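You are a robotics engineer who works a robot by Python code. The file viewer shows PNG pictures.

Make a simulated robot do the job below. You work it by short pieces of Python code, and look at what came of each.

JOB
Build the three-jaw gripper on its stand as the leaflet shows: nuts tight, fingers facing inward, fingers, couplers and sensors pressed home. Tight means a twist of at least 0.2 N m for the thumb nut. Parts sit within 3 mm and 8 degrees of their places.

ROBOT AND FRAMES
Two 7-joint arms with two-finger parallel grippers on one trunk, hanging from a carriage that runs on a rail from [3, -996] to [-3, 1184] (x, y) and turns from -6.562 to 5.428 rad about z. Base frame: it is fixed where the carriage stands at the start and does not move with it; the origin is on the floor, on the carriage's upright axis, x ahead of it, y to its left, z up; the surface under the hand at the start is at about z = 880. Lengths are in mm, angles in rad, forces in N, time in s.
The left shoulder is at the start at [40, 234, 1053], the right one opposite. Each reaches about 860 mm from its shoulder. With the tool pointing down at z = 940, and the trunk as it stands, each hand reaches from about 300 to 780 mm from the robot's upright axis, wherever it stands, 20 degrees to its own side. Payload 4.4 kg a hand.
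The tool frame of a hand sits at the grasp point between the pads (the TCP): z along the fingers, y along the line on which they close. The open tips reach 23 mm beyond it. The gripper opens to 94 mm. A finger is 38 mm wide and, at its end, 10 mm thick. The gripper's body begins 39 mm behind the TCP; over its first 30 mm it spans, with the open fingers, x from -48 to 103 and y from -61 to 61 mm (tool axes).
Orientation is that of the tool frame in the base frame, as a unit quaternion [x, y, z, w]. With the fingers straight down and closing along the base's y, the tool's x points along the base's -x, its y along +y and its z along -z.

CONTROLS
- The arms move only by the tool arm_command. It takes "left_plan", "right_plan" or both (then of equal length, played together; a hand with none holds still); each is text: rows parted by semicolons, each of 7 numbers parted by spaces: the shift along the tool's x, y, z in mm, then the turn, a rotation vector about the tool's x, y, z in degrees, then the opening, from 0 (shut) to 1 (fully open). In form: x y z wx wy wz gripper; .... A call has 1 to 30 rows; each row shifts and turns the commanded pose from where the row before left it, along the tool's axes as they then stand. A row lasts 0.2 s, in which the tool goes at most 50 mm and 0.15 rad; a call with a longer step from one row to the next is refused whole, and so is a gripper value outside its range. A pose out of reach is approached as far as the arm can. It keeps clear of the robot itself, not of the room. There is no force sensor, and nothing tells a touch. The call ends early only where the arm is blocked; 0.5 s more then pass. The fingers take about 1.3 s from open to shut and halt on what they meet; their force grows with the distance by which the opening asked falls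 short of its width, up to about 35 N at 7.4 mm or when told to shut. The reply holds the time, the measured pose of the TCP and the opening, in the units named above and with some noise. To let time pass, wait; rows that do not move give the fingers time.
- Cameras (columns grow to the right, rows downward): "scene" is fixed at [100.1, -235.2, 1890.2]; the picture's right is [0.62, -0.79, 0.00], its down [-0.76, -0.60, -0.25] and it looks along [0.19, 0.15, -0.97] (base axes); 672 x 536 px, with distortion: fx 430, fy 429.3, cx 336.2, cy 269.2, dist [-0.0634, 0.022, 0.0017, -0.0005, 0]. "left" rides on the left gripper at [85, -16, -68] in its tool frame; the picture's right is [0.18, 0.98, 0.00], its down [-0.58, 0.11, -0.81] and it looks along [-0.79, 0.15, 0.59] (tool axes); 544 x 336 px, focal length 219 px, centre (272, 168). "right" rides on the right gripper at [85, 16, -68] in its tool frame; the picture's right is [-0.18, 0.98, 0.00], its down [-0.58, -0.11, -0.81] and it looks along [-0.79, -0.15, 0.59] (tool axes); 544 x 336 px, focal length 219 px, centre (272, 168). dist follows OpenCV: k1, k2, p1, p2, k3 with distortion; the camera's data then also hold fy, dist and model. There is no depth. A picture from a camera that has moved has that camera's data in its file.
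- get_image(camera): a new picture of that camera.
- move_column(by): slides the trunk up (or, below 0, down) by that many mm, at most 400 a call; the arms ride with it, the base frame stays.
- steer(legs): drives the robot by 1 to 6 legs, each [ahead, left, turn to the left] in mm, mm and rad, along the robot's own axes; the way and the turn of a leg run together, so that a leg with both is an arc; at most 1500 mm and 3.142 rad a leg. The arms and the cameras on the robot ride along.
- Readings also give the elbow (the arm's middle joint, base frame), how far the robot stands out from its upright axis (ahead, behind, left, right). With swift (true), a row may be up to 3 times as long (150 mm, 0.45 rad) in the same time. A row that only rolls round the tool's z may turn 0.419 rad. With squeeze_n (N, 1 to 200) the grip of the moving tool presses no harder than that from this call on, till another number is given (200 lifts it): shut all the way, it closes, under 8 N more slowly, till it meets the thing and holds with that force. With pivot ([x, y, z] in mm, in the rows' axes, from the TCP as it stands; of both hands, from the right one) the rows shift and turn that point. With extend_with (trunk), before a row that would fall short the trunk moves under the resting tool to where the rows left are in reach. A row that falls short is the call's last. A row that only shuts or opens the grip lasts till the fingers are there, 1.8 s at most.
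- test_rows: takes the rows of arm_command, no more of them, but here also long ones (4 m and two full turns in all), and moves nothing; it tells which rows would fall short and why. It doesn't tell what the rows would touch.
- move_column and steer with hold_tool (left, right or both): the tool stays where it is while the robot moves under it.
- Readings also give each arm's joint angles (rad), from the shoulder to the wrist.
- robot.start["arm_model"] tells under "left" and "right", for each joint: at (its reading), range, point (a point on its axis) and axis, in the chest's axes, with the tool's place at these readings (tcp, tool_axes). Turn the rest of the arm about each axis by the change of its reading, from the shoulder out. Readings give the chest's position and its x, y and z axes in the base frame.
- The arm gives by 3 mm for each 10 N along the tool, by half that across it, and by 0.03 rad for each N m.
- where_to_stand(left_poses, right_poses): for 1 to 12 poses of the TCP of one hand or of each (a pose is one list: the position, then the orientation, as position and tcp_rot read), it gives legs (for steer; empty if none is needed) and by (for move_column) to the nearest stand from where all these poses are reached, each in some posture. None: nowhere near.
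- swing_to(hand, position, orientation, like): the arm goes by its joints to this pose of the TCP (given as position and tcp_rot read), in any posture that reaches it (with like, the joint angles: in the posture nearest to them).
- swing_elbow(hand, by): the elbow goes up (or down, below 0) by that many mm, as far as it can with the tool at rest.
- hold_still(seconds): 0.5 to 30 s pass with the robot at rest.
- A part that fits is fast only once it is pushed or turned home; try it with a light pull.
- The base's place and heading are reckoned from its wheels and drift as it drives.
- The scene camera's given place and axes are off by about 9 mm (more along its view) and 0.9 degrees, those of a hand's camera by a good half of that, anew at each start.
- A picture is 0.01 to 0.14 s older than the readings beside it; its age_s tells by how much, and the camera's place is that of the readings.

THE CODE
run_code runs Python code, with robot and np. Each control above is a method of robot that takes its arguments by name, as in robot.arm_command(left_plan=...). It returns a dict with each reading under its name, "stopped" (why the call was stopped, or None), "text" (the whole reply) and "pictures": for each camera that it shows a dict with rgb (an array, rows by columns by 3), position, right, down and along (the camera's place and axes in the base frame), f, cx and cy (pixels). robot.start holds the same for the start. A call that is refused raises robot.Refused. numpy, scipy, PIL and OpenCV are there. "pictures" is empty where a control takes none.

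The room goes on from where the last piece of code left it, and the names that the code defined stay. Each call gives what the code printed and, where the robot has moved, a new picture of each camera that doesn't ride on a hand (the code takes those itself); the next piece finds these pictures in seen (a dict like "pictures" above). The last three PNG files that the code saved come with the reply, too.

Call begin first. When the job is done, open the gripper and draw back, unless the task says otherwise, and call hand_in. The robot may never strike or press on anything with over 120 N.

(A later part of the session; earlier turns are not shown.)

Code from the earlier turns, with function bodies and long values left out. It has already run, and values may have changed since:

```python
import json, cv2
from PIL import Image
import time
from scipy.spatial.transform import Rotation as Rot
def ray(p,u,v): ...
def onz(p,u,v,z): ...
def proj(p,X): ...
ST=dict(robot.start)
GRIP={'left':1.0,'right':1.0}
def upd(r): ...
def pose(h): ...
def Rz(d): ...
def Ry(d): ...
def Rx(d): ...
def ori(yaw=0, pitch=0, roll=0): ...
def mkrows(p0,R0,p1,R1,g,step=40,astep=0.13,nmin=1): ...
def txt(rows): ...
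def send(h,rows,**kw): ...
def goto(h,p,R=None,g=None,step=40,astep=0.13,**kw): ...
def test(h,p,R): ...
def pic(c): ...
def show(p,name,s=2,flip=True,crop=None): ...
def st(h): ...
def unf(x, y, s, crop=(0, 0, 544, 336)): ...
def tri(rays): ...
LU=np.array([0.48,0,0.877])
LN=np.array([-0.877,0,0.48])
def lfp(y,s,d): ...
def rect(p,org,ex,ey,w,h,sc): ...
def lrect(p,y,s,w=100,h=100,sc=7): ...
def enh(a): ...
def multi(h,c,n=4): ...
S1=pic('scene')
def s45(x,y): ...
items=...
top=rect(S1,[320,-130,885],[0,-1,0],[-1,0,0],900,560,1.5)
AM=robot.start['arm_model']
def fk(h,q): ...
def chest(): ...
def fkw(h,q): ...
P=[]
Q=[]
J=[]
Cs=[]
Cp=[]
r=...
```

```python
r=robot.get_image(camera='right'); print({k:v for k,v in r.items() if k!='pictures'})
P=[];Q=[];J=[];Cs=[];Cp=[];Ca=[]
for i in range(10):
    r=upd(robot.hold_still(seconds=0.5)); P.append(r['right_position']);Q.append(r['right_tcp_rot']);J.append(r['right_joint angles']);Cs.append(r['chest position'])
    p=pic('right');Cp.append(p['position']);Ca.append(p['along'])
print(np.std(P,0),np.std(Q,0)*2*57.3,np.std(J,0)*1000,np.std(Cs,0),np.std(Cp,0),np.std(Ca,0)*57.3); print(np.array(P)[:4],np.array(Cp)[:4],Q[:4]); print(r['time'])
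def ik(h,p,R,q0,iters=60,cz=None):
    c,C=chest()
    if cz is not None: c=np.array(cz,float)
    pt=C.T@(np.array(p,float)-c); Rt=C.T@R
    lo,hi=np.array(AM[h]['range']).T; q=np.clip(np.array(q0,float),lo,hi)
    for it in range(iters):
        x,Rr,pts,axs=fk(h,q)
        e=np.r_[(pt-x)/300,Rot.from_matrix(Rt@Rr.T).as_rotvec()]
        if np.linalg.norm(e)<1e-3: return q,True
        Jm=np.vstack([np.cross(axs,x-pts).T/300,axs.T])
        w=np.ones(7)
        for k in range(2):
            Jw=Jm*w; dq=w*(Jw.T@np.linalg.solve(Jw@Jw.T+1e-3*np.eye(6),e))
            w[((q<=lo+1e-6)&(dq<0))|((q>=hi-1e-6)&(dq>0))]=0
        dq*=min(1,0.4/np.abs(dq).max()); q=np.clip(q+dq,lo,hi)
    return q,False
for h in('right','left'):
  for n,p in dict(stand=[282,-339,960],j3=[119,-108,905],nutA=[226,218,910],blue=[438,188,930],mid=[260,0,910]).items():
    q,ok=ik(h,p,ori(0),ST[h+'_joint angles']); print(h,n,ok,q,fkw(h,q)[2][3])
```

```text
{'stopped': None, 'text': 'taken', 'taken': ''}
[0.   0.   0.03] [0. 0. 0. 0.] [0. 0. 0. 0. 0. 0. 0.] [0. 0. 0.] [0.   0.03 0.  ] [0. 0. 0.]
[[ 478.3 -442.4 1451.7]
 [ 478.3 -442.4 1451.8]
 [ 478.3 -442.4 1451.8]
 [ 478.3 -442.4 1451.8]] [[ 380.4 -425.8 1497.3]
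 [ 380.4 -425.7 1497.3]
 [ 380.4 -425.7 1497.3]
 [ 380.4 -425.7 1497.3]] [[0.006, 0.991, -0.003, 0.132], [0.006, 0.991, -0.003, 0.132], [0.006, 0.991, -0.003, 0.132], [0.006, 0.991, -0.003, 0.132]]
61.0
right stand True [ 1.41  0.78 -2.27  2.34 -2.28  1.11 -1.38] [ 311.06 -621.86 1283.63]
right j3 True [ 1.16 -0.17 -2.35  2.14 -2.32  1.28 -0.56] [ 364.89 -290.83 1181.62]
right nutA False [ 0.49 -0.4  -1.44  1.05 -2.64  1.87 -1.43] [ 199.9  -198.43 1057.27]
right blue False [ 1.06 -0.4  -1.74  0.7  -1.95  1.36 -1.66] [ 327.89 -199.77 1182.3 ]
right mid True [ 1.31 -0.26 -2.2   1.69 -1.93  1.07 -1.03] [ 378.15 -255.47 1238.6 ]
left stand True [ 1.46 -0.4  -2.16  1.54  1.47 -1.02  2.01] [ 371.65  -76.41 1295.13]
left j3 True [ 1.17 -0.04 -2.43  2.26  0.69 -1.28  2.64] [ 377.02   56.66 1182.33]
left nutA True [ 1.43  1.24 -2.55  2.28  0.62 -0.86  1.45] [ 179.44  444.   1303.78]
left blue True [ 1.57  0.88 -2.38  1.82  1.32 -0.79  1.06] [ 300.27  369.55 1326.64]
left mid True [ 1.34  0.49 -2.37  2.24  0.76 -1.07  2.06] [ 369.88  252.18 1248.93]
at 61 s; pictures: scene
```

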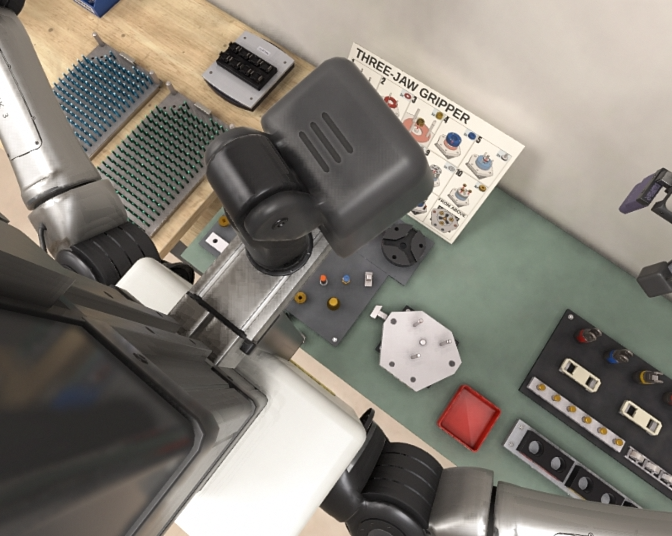

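```python
goto('right',[380,-380,1200],ori(0,10))
goto('right',[270,-339,1080],ori(0,0)); st('right'); A1=pic('right'); show(A1,'a.png',2.5)
goto('right',[300,-150,1030],ori(0,15)); st('right'); A2=pic('right'); show(A2,'b.png',2.5)
goto('right',[200,-100,1020],ori(0,0)); st('right'); A3=pic('right'); show(A3,'c.png',2.5)
```

```text
right [ 329.6 -364.1 1144.1] z [ 0.09 -0.   -1.  ] y [-0.  1. -0.] gap 93.9 q [1.817, 0.995, -2.032, 2.512, -1.791, 1.312, -1.63] el [257.5, -673.3, 1391.8]
right [ 329.8 -341.6 1132.2] z [ 0.1  -0.01 -0.99] y [ 0.    1.   -0.01] gap 93.9 q [1.772, 0.908, -2.042, 2.508, -1.861, 1.295, -1.525] el [287.4, -651.8, 1389.4]
right [ 324.7 -331.9 1127.5] z [ 0.1   0.   -0.99] y [-0.  1.  0.] gap 93.9 q [1.749, 0.876, -2.037, 2.508, -1.874, 1.292, -1.487] el [295.5, -645.0, 1385.1]
at 65 s; pictures: scene, a.png, b.png, c.png
```

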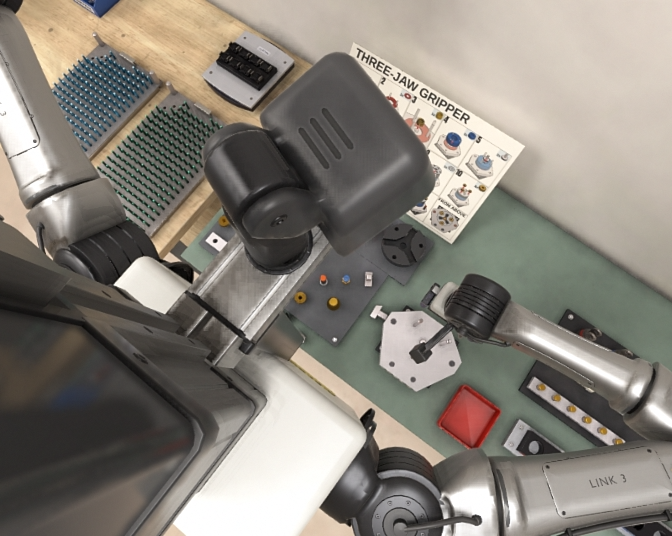

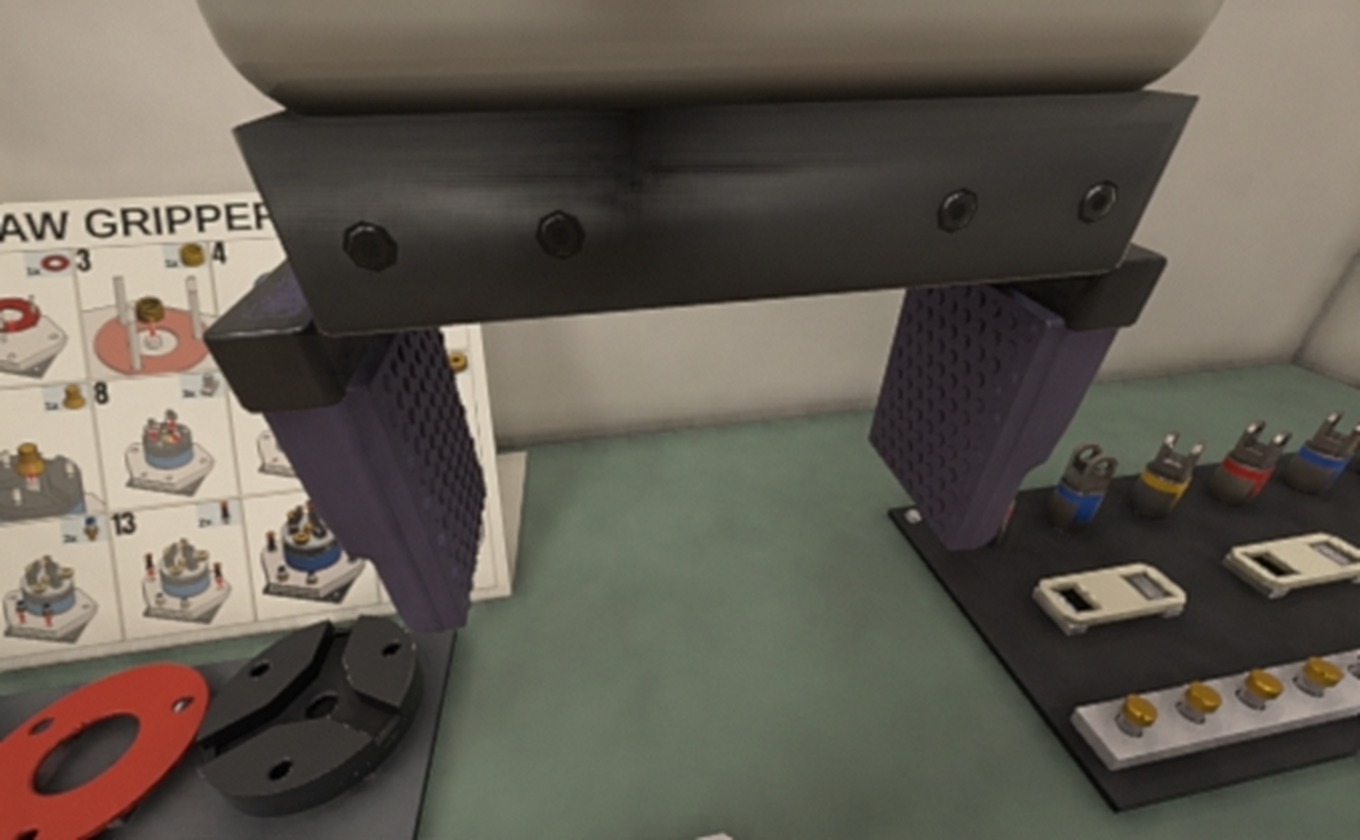

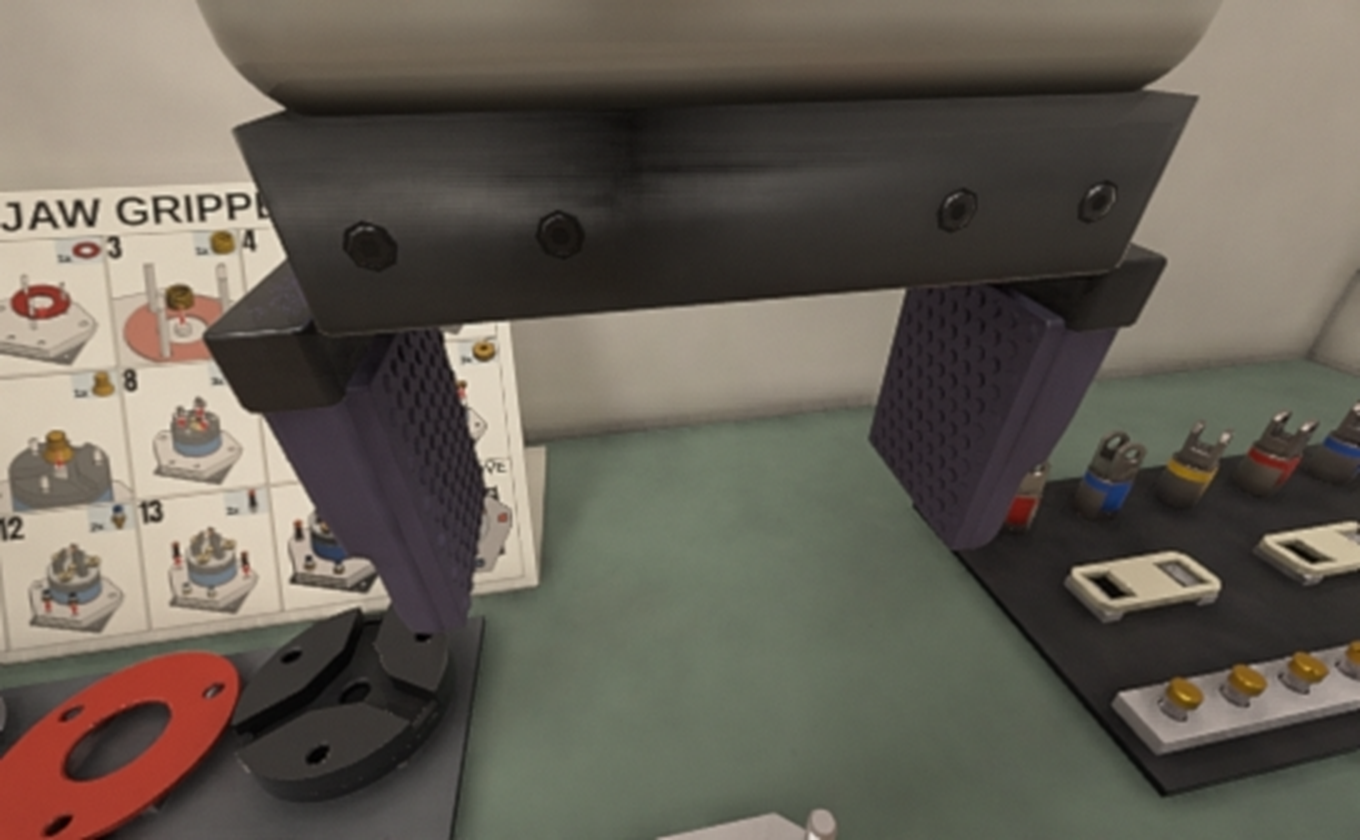

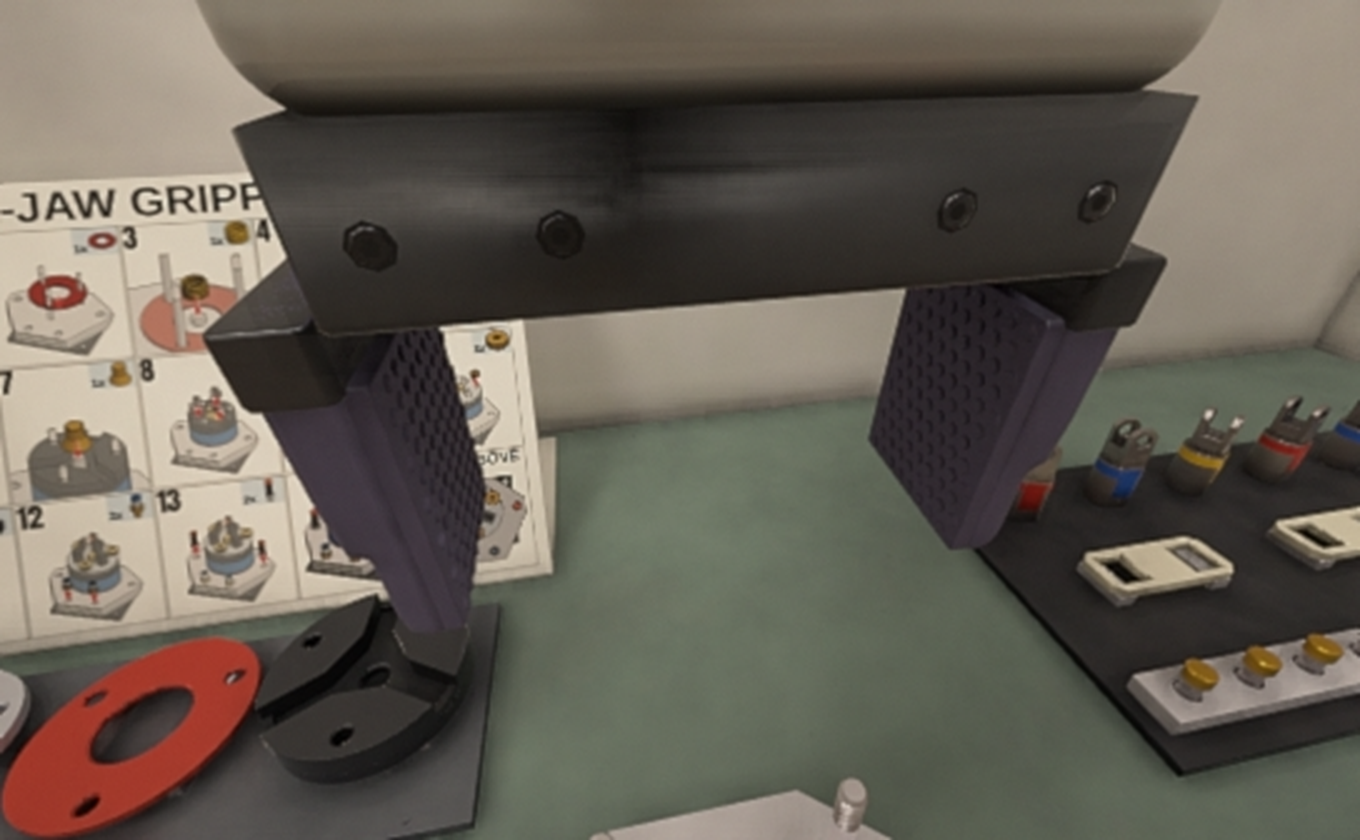

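```python
class Short(Exception): pass
def goto(h,p,R=None,g=None,step=40,astep=0.13,tol=5,**kw):
    p0,R0=pose(h)
    if R is None: R=R0
    if g is not None: GRIP[h]=g
    r=send(h,mkrows(p0,R0,np.array(p,float),R,GRIP[h],step,astep),**kw)
    p1,R1=pose(h); e=np.linalg.norm(p1-p); ea=np.degrees(Rot.from_matrix(R1.T@R).magnitude())
    if e>tol or ea>3 or r['stopped']:
        print(r['text']); raise Short('%s off by %.1f mm %.1f deg'%(h,e,ea))
    return r
r=upd(robot.move_column(by=100)); print(r['chest position'])
goto('right',[260,-339,1070],ori(0,0)); st('right'); A1=pic('right'); show(A1,'a.png',2.5)
goto('right',[300,-180,1030],ori(0,0)); st('right'); A2=pic('right'); show(A2,'b.png',2.5)
goto('right',[150,-100,980],ori(0,0)); st('right'); A3=pic('right'); show(A3,'c.png',2.5)
```

```text
[0.9, -138.0, 1448.5]
right [ 262.8 -340.5 1070.1] z [-0.  0. -1.] y [0. 1. 0.] gap 93.9 q [1.328, 0.834, -2.192, 2.402, -2.316, 1.203, -1.386] el [294.9, -637.5, 1368.3]
right [ 297.8 -180.6 1028.9] z [-0.  0. -1.] y [0. 1. 0.] gap 93.9 q [1.19, 0.354, -2.025, 2.066, -2.189, 1.272, -1.258] el [367.2, -478.3, 1305.1]
right [150.3 -95.3 980.1] z [ 0.  0. -1.] y [0. 1. 0.] gap 93.9 q [0.906, 0.047, -2.117, 2.018, -2.417, 1.445, -0.93] el [321.8, -366.9, 1207.0]
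at 72 s; pictures: scene, a.png, b.png, c.png
```

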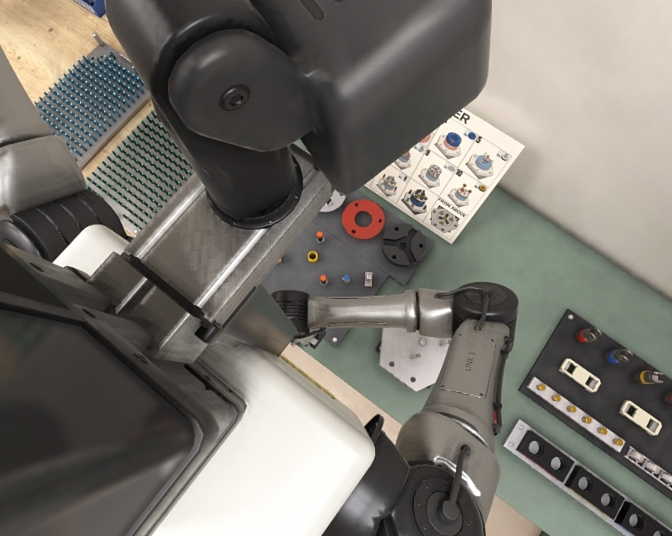

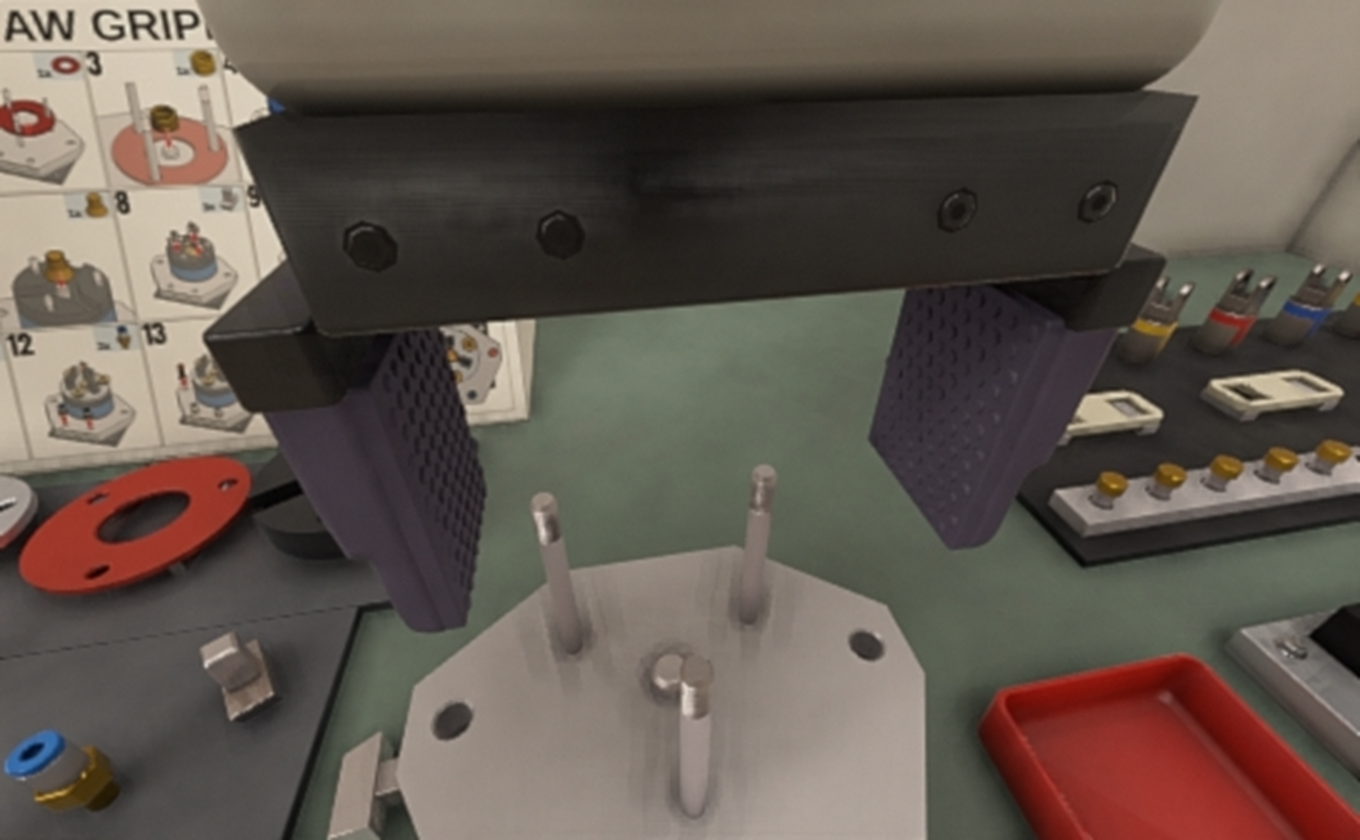

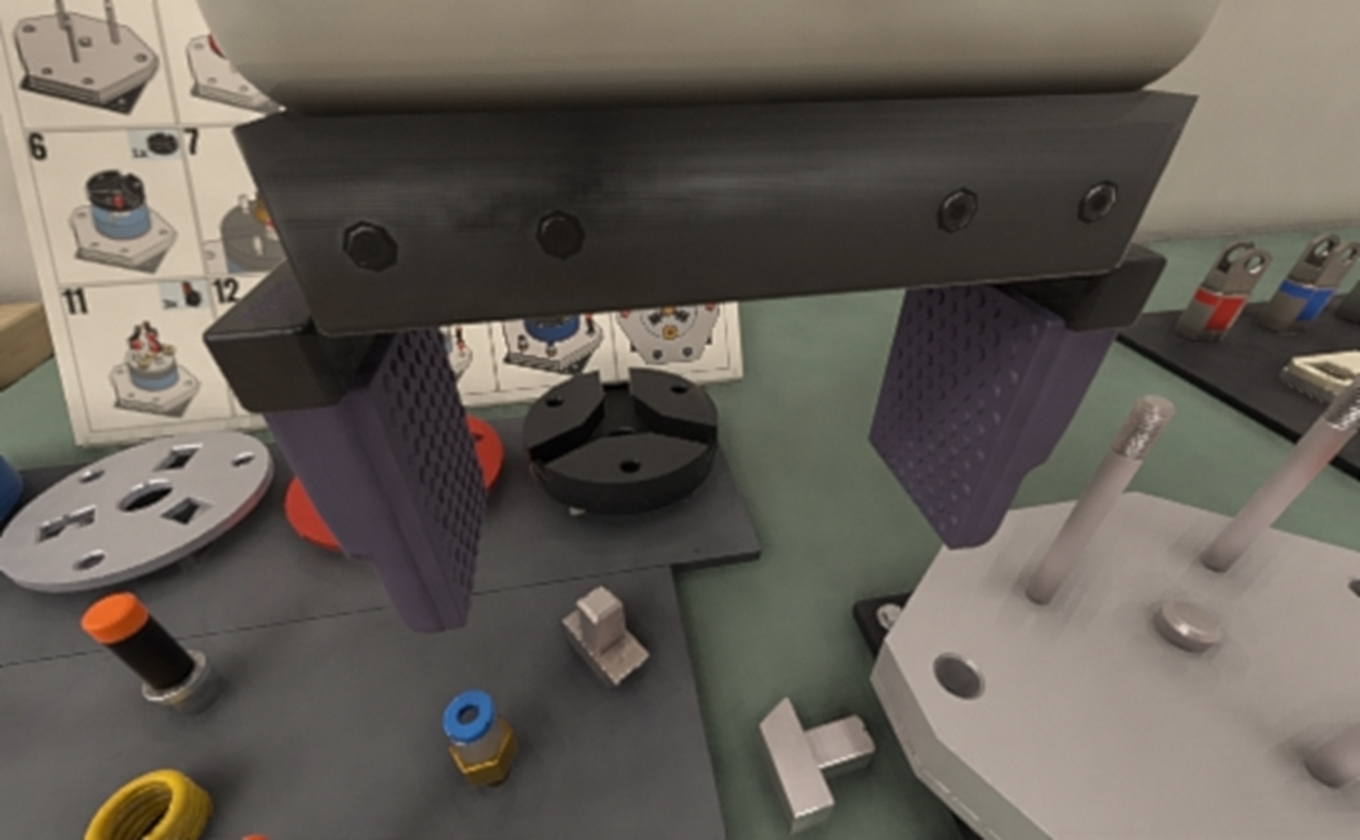

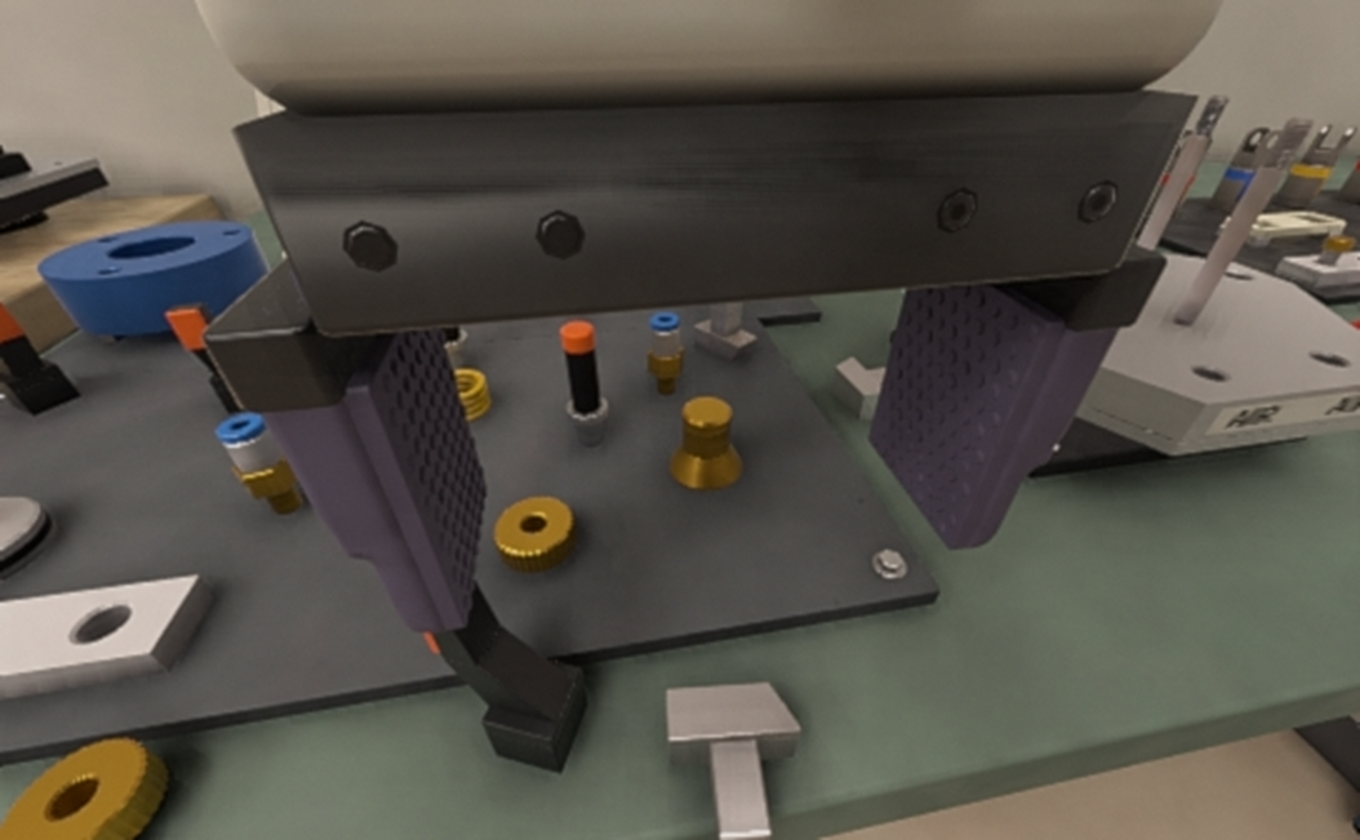

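```python
def mkmask(poly):
    m=np.ones((336,544),np.uint8); pts=np.array([unf(x,y,2.5) for x,y in poly]).round().astype(np.int32)
    cv2.fillPoly(m,[pts],0); return cv2.erode(m,np.ones((5,5),np.uint8))
MASK={'right':mkmask([(195,0),(1220,0),(1200,100),(1168,255),(1135,325),(1010,545),(945,552),(865,440),(900,290),(445,335),(490,490),(470,630),(410,635),(245,410),(205,335),(232,130)]),
 'left':mkmask([(210,0),(1205,0),(1145,185),(1180,255),(1170,365),(1130,430),(980,635),(920,635),(890,500),(935,360),(495,322),(522,450),(450,560),(410,555),(262,298),(252,153)])}
def settle(h,t=0.5):
    upd(robot.hold_still(seconds=t)); return pic(h)
goto('right',[300,-150,1060],ori(0,0),tol=8)
CAL={'right':[],'left':[]}
plan=[([450,-150,1090],0,10,0),([480,-100,1130],25,15,0),([480,-60,1130],-30,15,0),([500,-130,1100],0,40,0),([520,-130,1090],0,50,45),([520,-130,1060],0,50,80),([520,-110,1090],0,50,0),([520,-90,1090],0,50,-45),([520,-90,1060],0,50,-80),([540,-110,1140],0,45,0),([470,-160,1040],30,35,0),([470,-40,1040],-25,35,0),([460,-100,1040],0,15,0)]
for p,yw,pt,rl in plan:
    R=ori(yw,pt)@Rz(rl)
    t=test('right',p,R)
    if not t.startswith('every'): print(p,yw,pt,rl,t); continue
    goto('right',p,R,tol=10); CAL['right'].append(settle('right'))
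print(len(CAL['right']))
Image.fromarray(np.vstack([np.hstack([c['rgb'][::-1,::-1] for c in CAL['right'][i:i+3]]) for i in (0,3,6)])).save('a.png')
```

```text
13
at 104 s; pictures: scene, a.png
```

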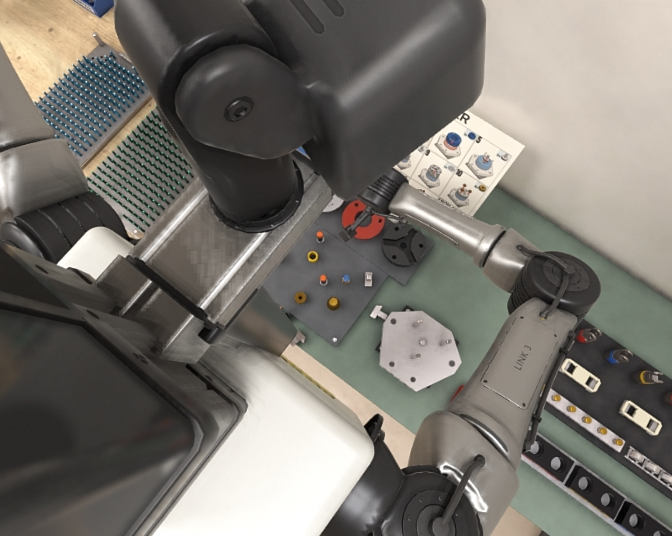

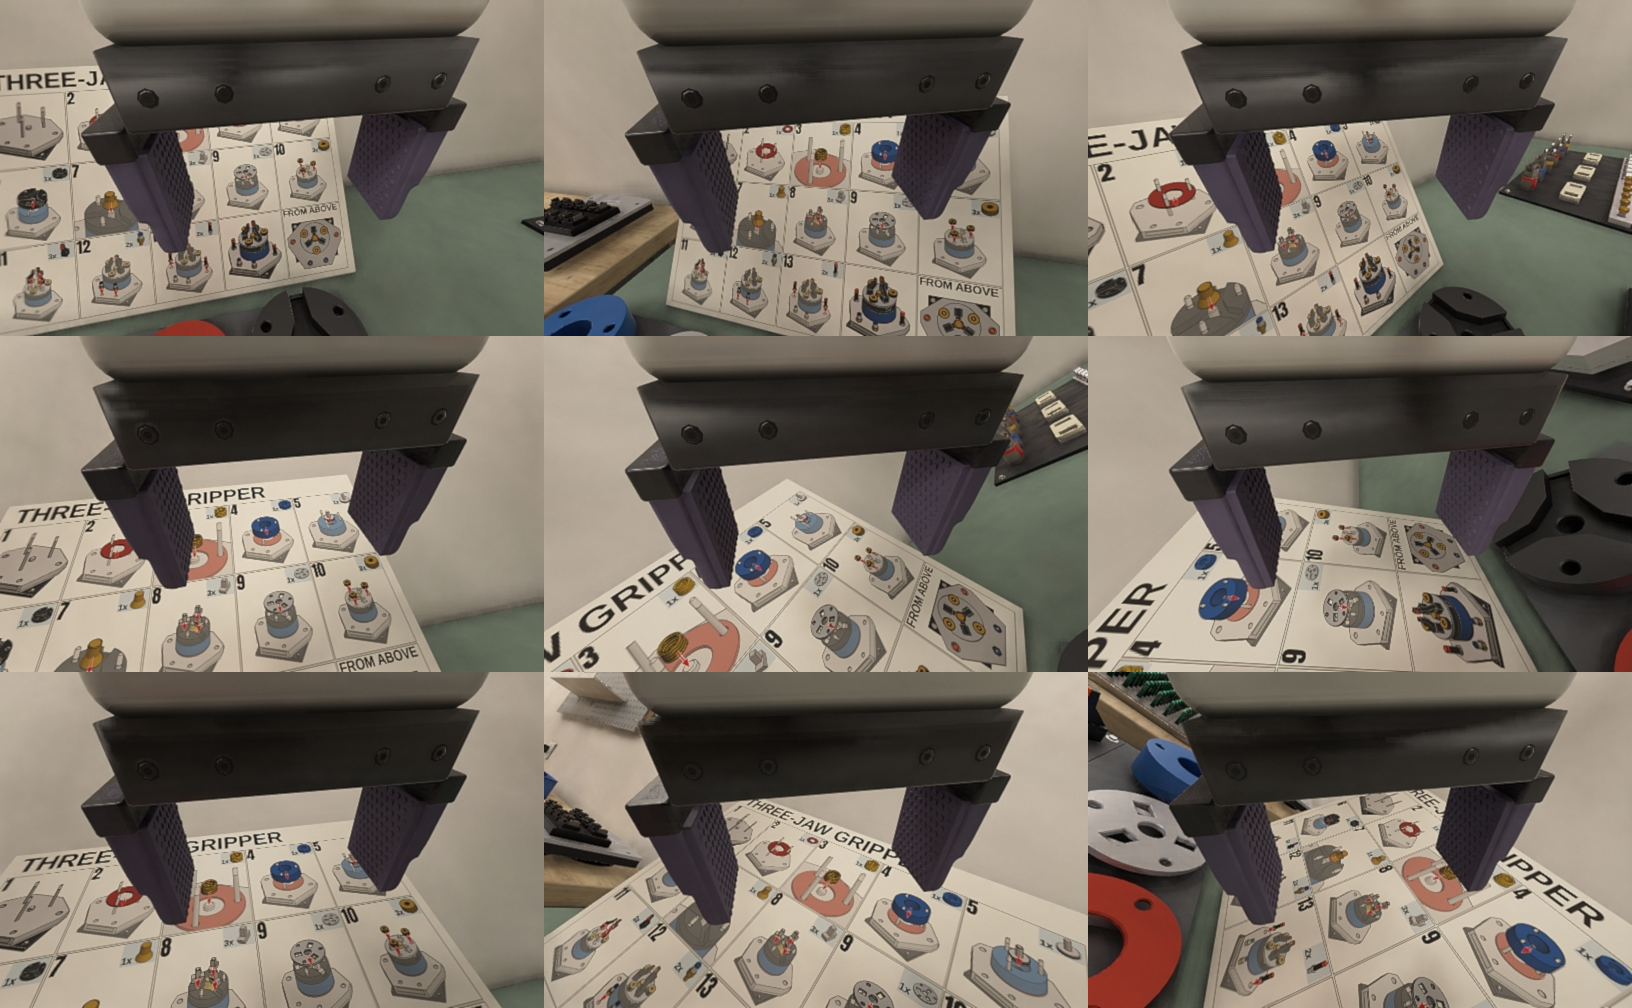

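```python
goto('right',[380,-300,1100],ori(0,5),tol=10); goto('right',[380,-520,1120],ori(0,0),tol=10)
goto('left',[470,60,1200],ori(0,10),tol=10)
plan=[([450,20,1090],0,10,0),([480,0,1130],-25,15,0),([480,-40,1130],30,15,0),([500,10,1100],0,40,0),([520,10,1090],0,50,-45),([520,10,1060],0,50,-80),([520,0,1090],0,50,0),([520,-30,1090],0,50,45),([520,-30,1060],0,50,80),([540,-10,1140],0,45,0),([470,40,1040],-30,35,0),([470,-60,1040],25,35,0),([460,-20,1040],0,15,0)]
for p,yw,pt,rl in plan:
    R=ori(yw,pt)@Rz(rl)
    t=test('left',p,R)
    if not t.startswith('every'): print(p,yw,pt,rl,t); continue
    goto('left',p,R,tol=10); CAL['left'].append(settle('left'))
print(len(CAL['left'])); st('left')
Image.fromarray(np.vstack([np.hstack([c['rgb'][::-1,::-1] for c in CAL['left'][i:i+3]]) for i in (0,3,6)])).save('a.png')
```

```text
13
left [ 461.7  -22.7 1038. ] z [ 0.27 -0.   -0.96] y [-0.  1. -0.] gap 94.1 q [1.014, 0.599, -1.618, 1.864, 0.749, -1.318, 1.405] el [322.4, 281.1, 1273.9]
at 140 s; pictures: scene, a.png
```

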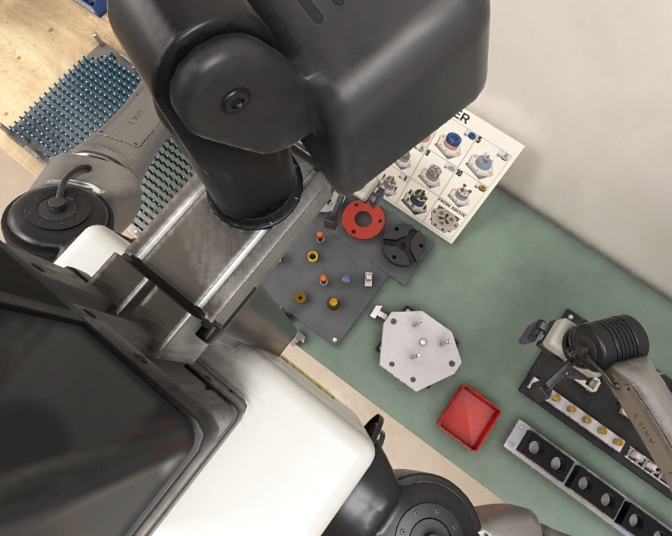

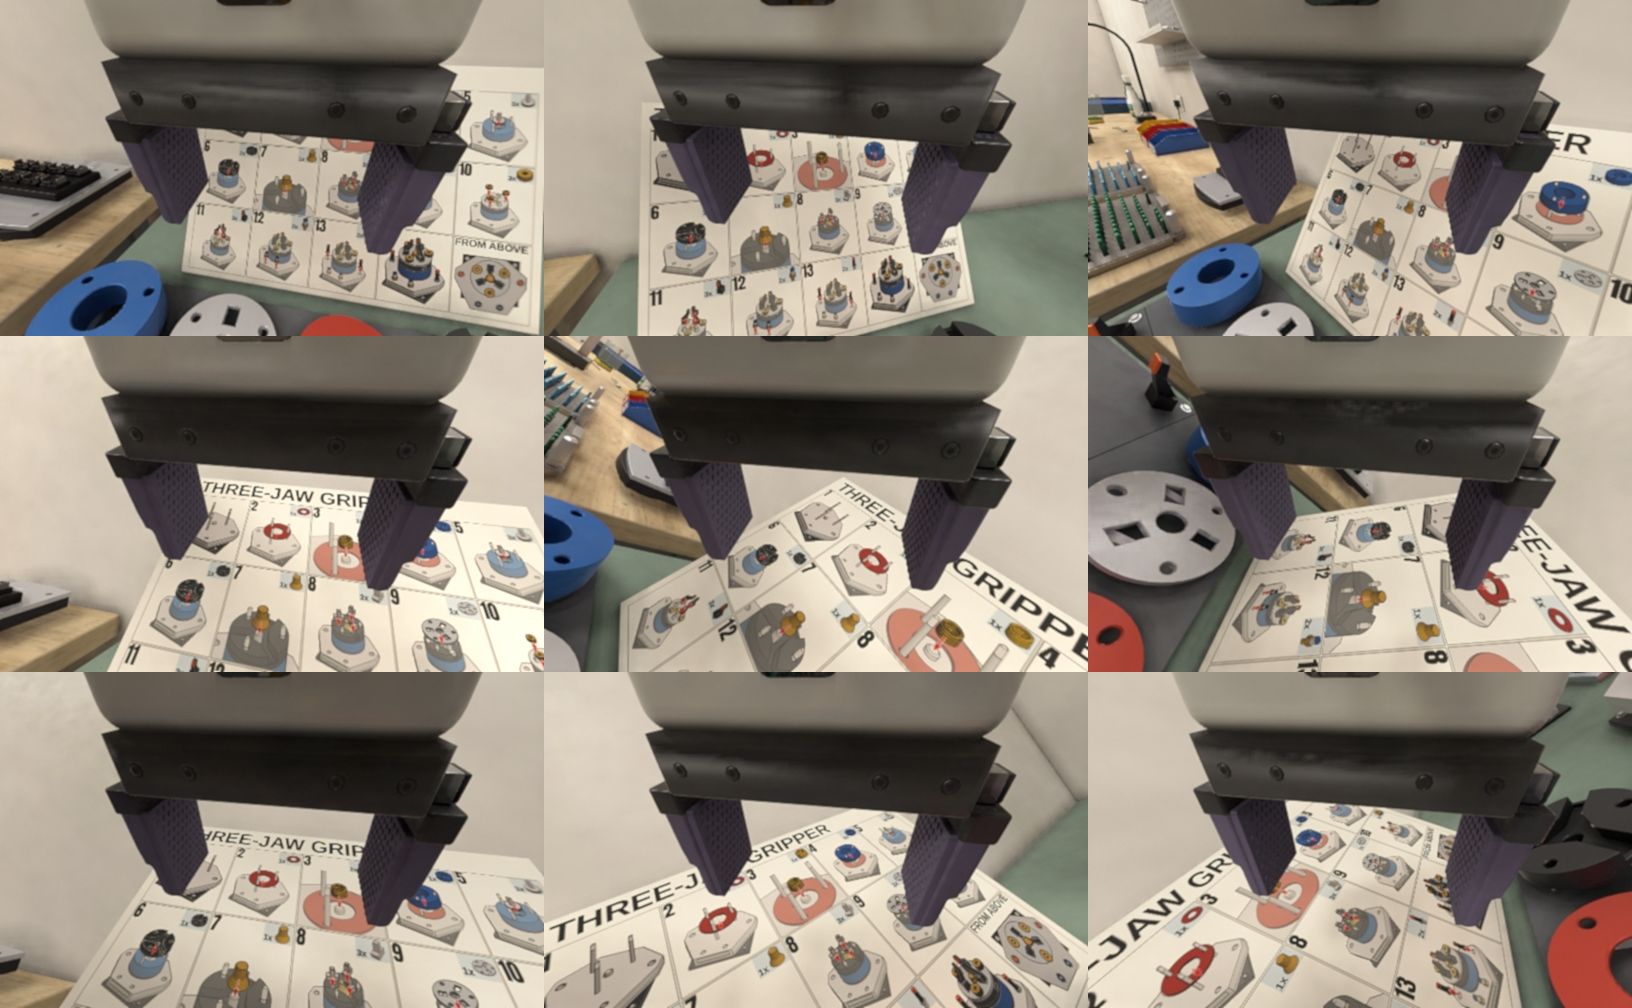

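```python
from scipy.optimize import least_squares
views=[(h,c) for h in('right','left') for c in CAL[h]]
sift=cv2.SIFT_create(contrastThreshold=0.02)
W,H,SC=440,310,1.6; org=lfp(-57,-30,0); ex=np.array([0,-1,0.]); ey=-LU
feats=[]
for h,c in views:
    im=rect(c,org,ex,ey,W,H,SC); m=dict(c); m['rgb']=MASK[h]*255; mk=rect(m,org,ex,ey,W,H,SC); mk=cv2.erode((mk>250).astype(np.uint8),np.ones((9,9),np.uint8))
    g=cv2.cvtColor(im,cv2.COLOR_RGB2GRAY); g=cv2.GaussianBlur(g,(0,0),1.0)
    k,d=sift.detectAndCompute(g,mk); xy=np.array([q.pt for q in k])
    X=org+((xy[:,:1]+.5-0.25)/SC-W/2)*ex+((xy[:,1:]+.5-0.25)/SC-H/2)*ey
    feats.append((xy,d,proj(c,X)))
bf=cv2.BFMatcher(); MT=[]
for i in range(len(views)):
    for j in range(i+1,len(views)):
        ms=[a for a,b in bf.knnMatch(feats[i][1],feats[j][1],k=2) if a.distance<0.75*b.distance]
        ms=[m for m in ms if np.linalg.norm(feats[i][0][m.queryIdx]-feats[j][0][m.trainIdx])<45]
        if len(ms)<15: continue
        a=np.array([m.queryIdx for m in ms]);b=np.array([m.trainIdx for m in ms])
        Hh,inl=cv2.findHomography(feats[i][0][a],feats[j][0][b],cv2.RANSAC,1.2)
        inl=np.where(inl.ravel())[0]
        if len(inl)<12: continue
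        inl=np.random.permutation(inl)[:30]
        MT.append((i,j,feats[i][2][a[inl]],feats[j][2][b[inl]]))
print(len(MT),sum(len(m[2]) for m in MT))
I=np.concatenate([[m[0]]*len(m[2]) for m in MT]);Jx=np.concatenate([[m[1]]*len(m[2]) for m in MT]);UA=np.vstack([m[2] for m in MT]);UB=np.vstack([m[3] for m in MT])
def camM(c): 
    M=np.array([c['right'],c['down'],c['along']]).T; u,s,vt=np.linalg.svd(M); return u@vt
NOM={}
for h in('right','left'):
    t=np.mean([c['R'].T@(c['position']-c['tcp']) for c in CAL[h]],0); M=Rot.from_matrix([c['R'].T@camM(c) for c in CAL[h]]).mean().as_matrix()
    NOM[h]=(t,M); print(h,t,np.std([c['R'].T@(c['position']-c['tcp']) for c in CAL[h]],0),M.T.round(4).tolist(),np.degrees([Rot.from_matrix(M.T@c['R'].T@camM(c)).magnitude() for c in CAL[h]]))
CP=np.array([c['position'] for h,c in views]);CM=np.array([camM(c) for h,c in views]);HI=np.array([0 if h=='right' else 1 for h,c in views])
TR=np.array([CM[i]@NOM[h][1].T for i,(h,c) in enumerate(views)]);TP=np.array([CP[i]-TR[i]@NOM[h][0] for i,(h,c) in enumerate(views)])
def res(x,sp=0.7,sr=0.15,full=False):
    he=x[3:15].reshape(2,6); f=219.2+x[15:17]; dv=x[17:].reshape(-1,6)
    Rt=Rot.from_rotvec(np.radians(dv[:,3:])).as_matrix()@TR; Pt=TP+dv[:,:3]
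    t=np.array([NOM[h][0]+he[k,:3] for k,h in enumerate(('right','left'))]); M=np.array([Rot.from_rotvec(np.radians(he[k,3:])).as_matrix()@NOM[h][1] for k,h in enumerate(('right','left'))])
    O=Pt+np.einsum('nij,nj->ni',Rt,t[HI]); C=Rt@M[HI]; F=f[HI]
    n=LN+x[0]*LU+x[1]*ex; n/=np.linalg.norm(n); p0=org+x[2]*LN
    d=np.einsum('nij,nj->ni',C[I],np.c_[(UA-[271.5,167.5])/F[I][:,None],np.ones(len(I))])
    X=O[I]+d*(((p0-O[I])@n)/(d@n))[:,None]
    c=np.einsum('nji,nj->ni',C[Jx],X-O[Jx]); e=c[:,:2]/c[:,2:]*F[Jx][:,None]+[271.5,167.5]-UB
    if full: return e,dv,t,M
    return np.r_[e.ravel()/1.0,(dv[:,:3]/sp).ravel(),(dv[:,3:]/sr).ravel(),(he[:,:3]/5).ravel(),(he[:,3:]/0.6).ravel(),x[15:17]/1.0]
t0=time.time(); sol=least_squares(res,np.zeros(17+6*len(views)),loss='soft_l1',max_nfev=25)
e,dv,t,M=res(sol.x,full=True); print(time.time()-t0,np.median(np.abs(e)),sol.x[:17]); print(dv.std(0)); print(dv)
cov=np.linalg.inv(sol.jac.T@sol.jac); print(np.sqrt(np.diag(cov))[:17])
```

```text
319 9444
right [ 84.13  16.27 -68.73] [0.68 1.31 1.25] [[-0.1843, 0.9829, -0.0001], [-0.5816, -0.1091, -0.8061], [-0.7923, -0.1485, 0.5917]] [0.13 0.19 0.14 0.15 0.13 0.13 0.11 0.08 0.11 0.1  0.23 0.1  0.13]
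left [ 85.26 -15.53 -69.67] [0.88 1.02 0.88] [[0.1837, 0.983, 0.0001], [-0.5816, 0.1087, -0.8062], [-0.7925, 0.148, 0.5916]] [0.1  0.08 0.15 0.11 0.1  0.07 0.12 0.13 0.12 0.08 0.16 0.12 0.08]
12.391111850738525 0.12879207732232345 [ 0.02  0.    1.71 -2.37  3.88  1.99 -0.24 -0.04 -0.36 -0.06  1.01 -2.37 -0.34 -0.15  0.22  0.08  0.08]
[0.64 0.63 0.76 0.05 0.04 0.05]
[[ 0.09 -0.62 -1.31  0.02 -0.05 -0.01]
 [-0.7   0.03 -0.2  -0.06  0.05 -0.04]
 [-0.18 -0.07  0.82 -0.1  -0.07  0.02]
 [ 0.58  0.63 -1.06 -0.04  0.04  0.01]
 [-0.09 -0.09  0.51  0.02  0.   -0.04]
 [-1.39 -0.22 -0.38  0.05  0.04  0.01]
 [ 0.12  0.17  0.9   0.05  0.01  0.1 ]
 [-0.87  0.6  -0.52 -0.03 -0.06  0.05]
 [-1.17 -0.01  0.89  0.01 -0.01 -0.05]
 [ 0.57 -0.18  0.15 -0.03  0.01  0.05]
 [ 0.1   0.67 -0.17 -0.01  0.11  0.11]
 [-0.9   0.19 -0.24  0.02 -0.02 -0.03]
 [ 0.04 -0.77 -1.2  -0.01 -0.08 -0.04]
 [ 0.71  0.08  0.45 -0.03 -0.02 -0.04]
 [ 0.84  0.97 -0.59 -0.01  0.03  0.06]
 [ 0.64 -0.53 -0.18 -0.08  0.02 -0.03]
 [ 0.05 -0.06  1.49  0.05  0.01  0.13]
 [-0.41 -0.95  1.18  0.04 -0.07 -0.01]
 [ 0.38 -0.78 -0.1  -0.03  0.02 -0.02]
 [ 0.09  1.02  0.44  0.14 -0.02 -0.01]
 [ 0.67 -0.4   0.02 -0.07  0.01 -0.02]
 [ 1.16  1.99 -1.06  0.01 -0.06 -0.11]
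 [-0.04  0.03 -0.4  -0.03  0.03  0.  ]
 [ 0.01  0.04  1.34  0.   -0.02 -0.03]
 [-0.9  -0.19 -0.07 -0.03  0.01  0.09]
 [-0.31 -0.11  0.06 -0.02  0.04  0.  ]]
[0.   0.   0.74 0.46 0.42 0.69 0.06 0.06 0.1  0.54 0.42 0.65 0.06 0.06 0.1  0.2  0.2 ]
at 140 s; pictures: none, as the robot has not moved
```

```python
HE={'right':(t[0].copy(),M[0].copy()),'left':(t[1].copy(),M[1].copy())}; print(HE['right'][0],HE['left'][0])
def shift(a,b,roi):
    x0,y0,x1,y1=roi; A=cv2.cvtColor(a['rgb'],cv2.COLOR_RGB2GRAY).astype(np.float32)[y0:y1,x0:x1];B=cv2.cvtColor(b['rgb'],cv2.COLOR_RGB2GRAY).astype(np.float32)[y0:y1,x0:x1]
    w=np.eye(2,3,dtype=np.float32); cc,w=cv2.findTransformECC(A,B,w,cv2.MOTION_TRANSLATION,(3,100,1e-6),None,5); return w[:,2]
ref=settle('left')
for mv in ([20,0,0,0,0,0],[0,20,0,0,0,0],[0,0,-20,0,0,0],[0,0,0,0,0,15],[0,-1,0,0,0,0],[0,-0.3,0,0,0,0],[40,0,0,0,0,0],[0,0,-40,0,0,0]):
    mv=np.array(mv,float); out=[]
    for sgn in(1,-1):
        send('left',[list(mv*sgn)+[1]]); a=pic('left'); b=settle('left')
        if sgn==-1 or abs(mv).max()<2: out+=[shift(ref,a,(200,5,340,80)),shift(ref,b,(200,5,340,80))]
    print(mv,out,ST['left_position'],ST['chest position'])
```

```text
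[ 81.76  20.16 -66.74] [ 85.2  -14.52 -72.04]
[20.  0.  0.  0.  0.  0.] [array([0.35, 0.54], dtype=float32), array([0.57, 0.28], dtype=float32)] [461.7, -22.7, 1037.2] [0.5, -136.8, 1449.7]
[ 0. 20.  0.  0.  0.  0.] [array([-0.22, -0.59], dtype=float32), array([-0.02, -0.91], dtype=float32)] [462.0, -22.7, 1039.2] [0.5, -136.8, 1450.0]
[  0.   0. -20.   0.   0.   0.] [array([-1.11,  0.13], dtype=float32), array([-0.92, -0.4 ], dtype=float32)] [462.0, -21.1, 1037.8] [0.5, -136.8, 1450.0]
[ 0.  0.  0.  0.  0. 15.] [array([-0.64,  0.31], dtype=float32), array([-1.08,  0.48], dtype=float32)] [460.8, -22.4, 1038.0] [0.5, -136.8, 1450.2]
[ 0. -1.  0.  0.  0.  0.] [array([-0.68,  1.07], dtype=float32), array([-0.65,  1.31], dtype=float32), array([-1.05, -0.44], dtype=float32), array([-1.04, -0.24], dtype=float32)] [461.7, -22.4, 1039.3] [0.5, -136.8, 1450.2]
[ 0.  -0.3  0.   0.   0.   0. ] [array([-1.74,  1.06], dtype=float32), array([-1.79,  0.94], dtype=float32), array([-2.21,  0.29], dtype=float32), array([-2.18,  0.1 ], dtype=float32)] [460.3, -21.4, 1038.5] [0.5, -136.8, 1450.2]
[40.  0.  0.  0.  0.  0.] [array([-1.23,  1.72], dtype=float32), array([-1.67,  1.43], dtype=float32)] [461.3, -20.2, 1037.6] [1.4, -137.6, 1451.5]
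[  0.   0. -40.   0.   0.   0.] [array([-2.15,  1.75], dtype=float32), array([-2.22,  1.86], dtype=float32)] [461.1, -21.2, 1037.2] [0.5, -136.7, 1449.9]
at 158 s; pictures: scene
```

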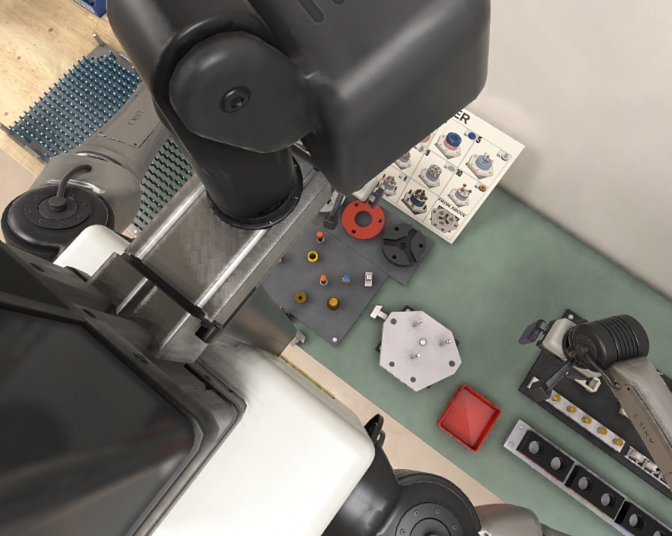

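```python
ref=settle('left')
print('zero calls')
for i in range(10):
    send('left',[[0,0,0,0,0,0,1]]); a=pic('left'); print(shift(ref,a,(200,5,340,80)),ST['left_position'],a['position'],ST['left_joint angles'],ST['time'])
print('10 zero rows')
for i in range(3):
    send('left',[[0,0,0,0,0,0,1]]*10); a=pic('left'); print(shift(ref,a,(200,5,340,80)),ST['left_position'])
print('small')
for i in range(12):
    send('left',[[0,0.5*(1 if i<6 else -1),0,0,0,0,1]]); a=pic('left'); print(shift(ref,a,(200,5,340,80)),ST['left_position'])
```

```text
zero calls
[ 0.   -0.06] [461.1, -21.2, 1037.3] [ 359.6  -36.1 1080.4] [1.0, 0.602, -1.604, 1.862, 0.745, -1.321, 1.393] 158.6
[ 0.03 -0.06] [461.1, -21.2, 1037.3] [ 359.6  -36.1 1080.4] [1.0, 0.602, -1.604, 1.862, 0.745, -1.321, 1.393] 158.9
[ 0.04 -0.01] [461.1, -21.3, 1037.3] [ 359.6  -36.1 1080.4] [1.0, 0.602, -1.604, 1.862, 0.745, -1.321, 1.393] 159.2
[0.04 0.02] [461.1, -21.3, 1037.3] [ 359.6  -36.1 1080.4] [1.0, 0.602, -1.604, 1.862, 0.745, -1.321, 1.393] 159.5
[0.06 0.02] [461.1, -21.3, 1037.3] [ 359.5  -36.1 1080.4] [1.0, 0.602, -1.604, 1.862, 0.745, -1.321, 1.393] 159.8
[0.05 0.01] [461.1, -21.3, 1037.3] [ 359.5  -36.1 1080.4] [1.0, 0.602, -1.604, 1.862, 0.745, -1.321, 1.393] 160.1
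[0.04 0.01] [461.1, -21.3, 1037.3] [ 359.5  -36.1 1080.4] [1.0, 0.602, -1.604, 1.862, 0.745, -1.321, 1.393] 160.4
[0.04 0.02] [461.1, -21.3, 1037.3] [ 359.5  -36.1 1080.4] [1.0, 0.602, -1.604, 1.862, 0.745, -1.321, 1.393] 160.7
[0.05 0.01] [461.1, -21.3, 1037.3] [ 359.5  -36.1 1080.4] [1.0, 0.602, -1.604, 1.862, 0.745, -1.321, 1.393] 161.0
[ 0.06 -0.  ] [461.1, -21.3, 1037.3] [ 359.6  -36.1 1080.4] [1.0, 0.602, -1.604, 1.862, 0.745, -1.321, 1.393] 161.3
10 zero rows
[0.04 0.03] [461.1, -21.3, 1037.3]
[0.04 0.01] [461.1, -21.3, 1037.3]
[0.03 0.01] [461.1, -21.3, 1037.3]
small
[0.04 0.02] [461.1, -21.3, 1037.3]
[0.06 0.02] [461.1, -21.3, 1037.3]
[-0.45 -2.29] [462.8, -20.2, 1038.5]
[-1.31 -1.21] [461.6, -19.8, 1038.2]
[-1.35 -1.17] [461.6, -19.8, 1038.2]
[-1.56 -1.19] [461.6, -19.7, 1038.1]
[-1.55 -1.75] [460.4, -17.0, 1038.7]
[-0.64 -2.22] [462.5, -18.9, 1039.1]
[-0.14 -1.71] [461.3, -19.7, 1038.7]
[-0.2  -1.55] [461.2, -19.7, 1038.6]
[ 0.99 -1.69] [461.4, -22.3, 1039.4]
[ 1.28 -0.27] [460.0, -20.8, 1037.3]
at 173 s; pictures: scene
```

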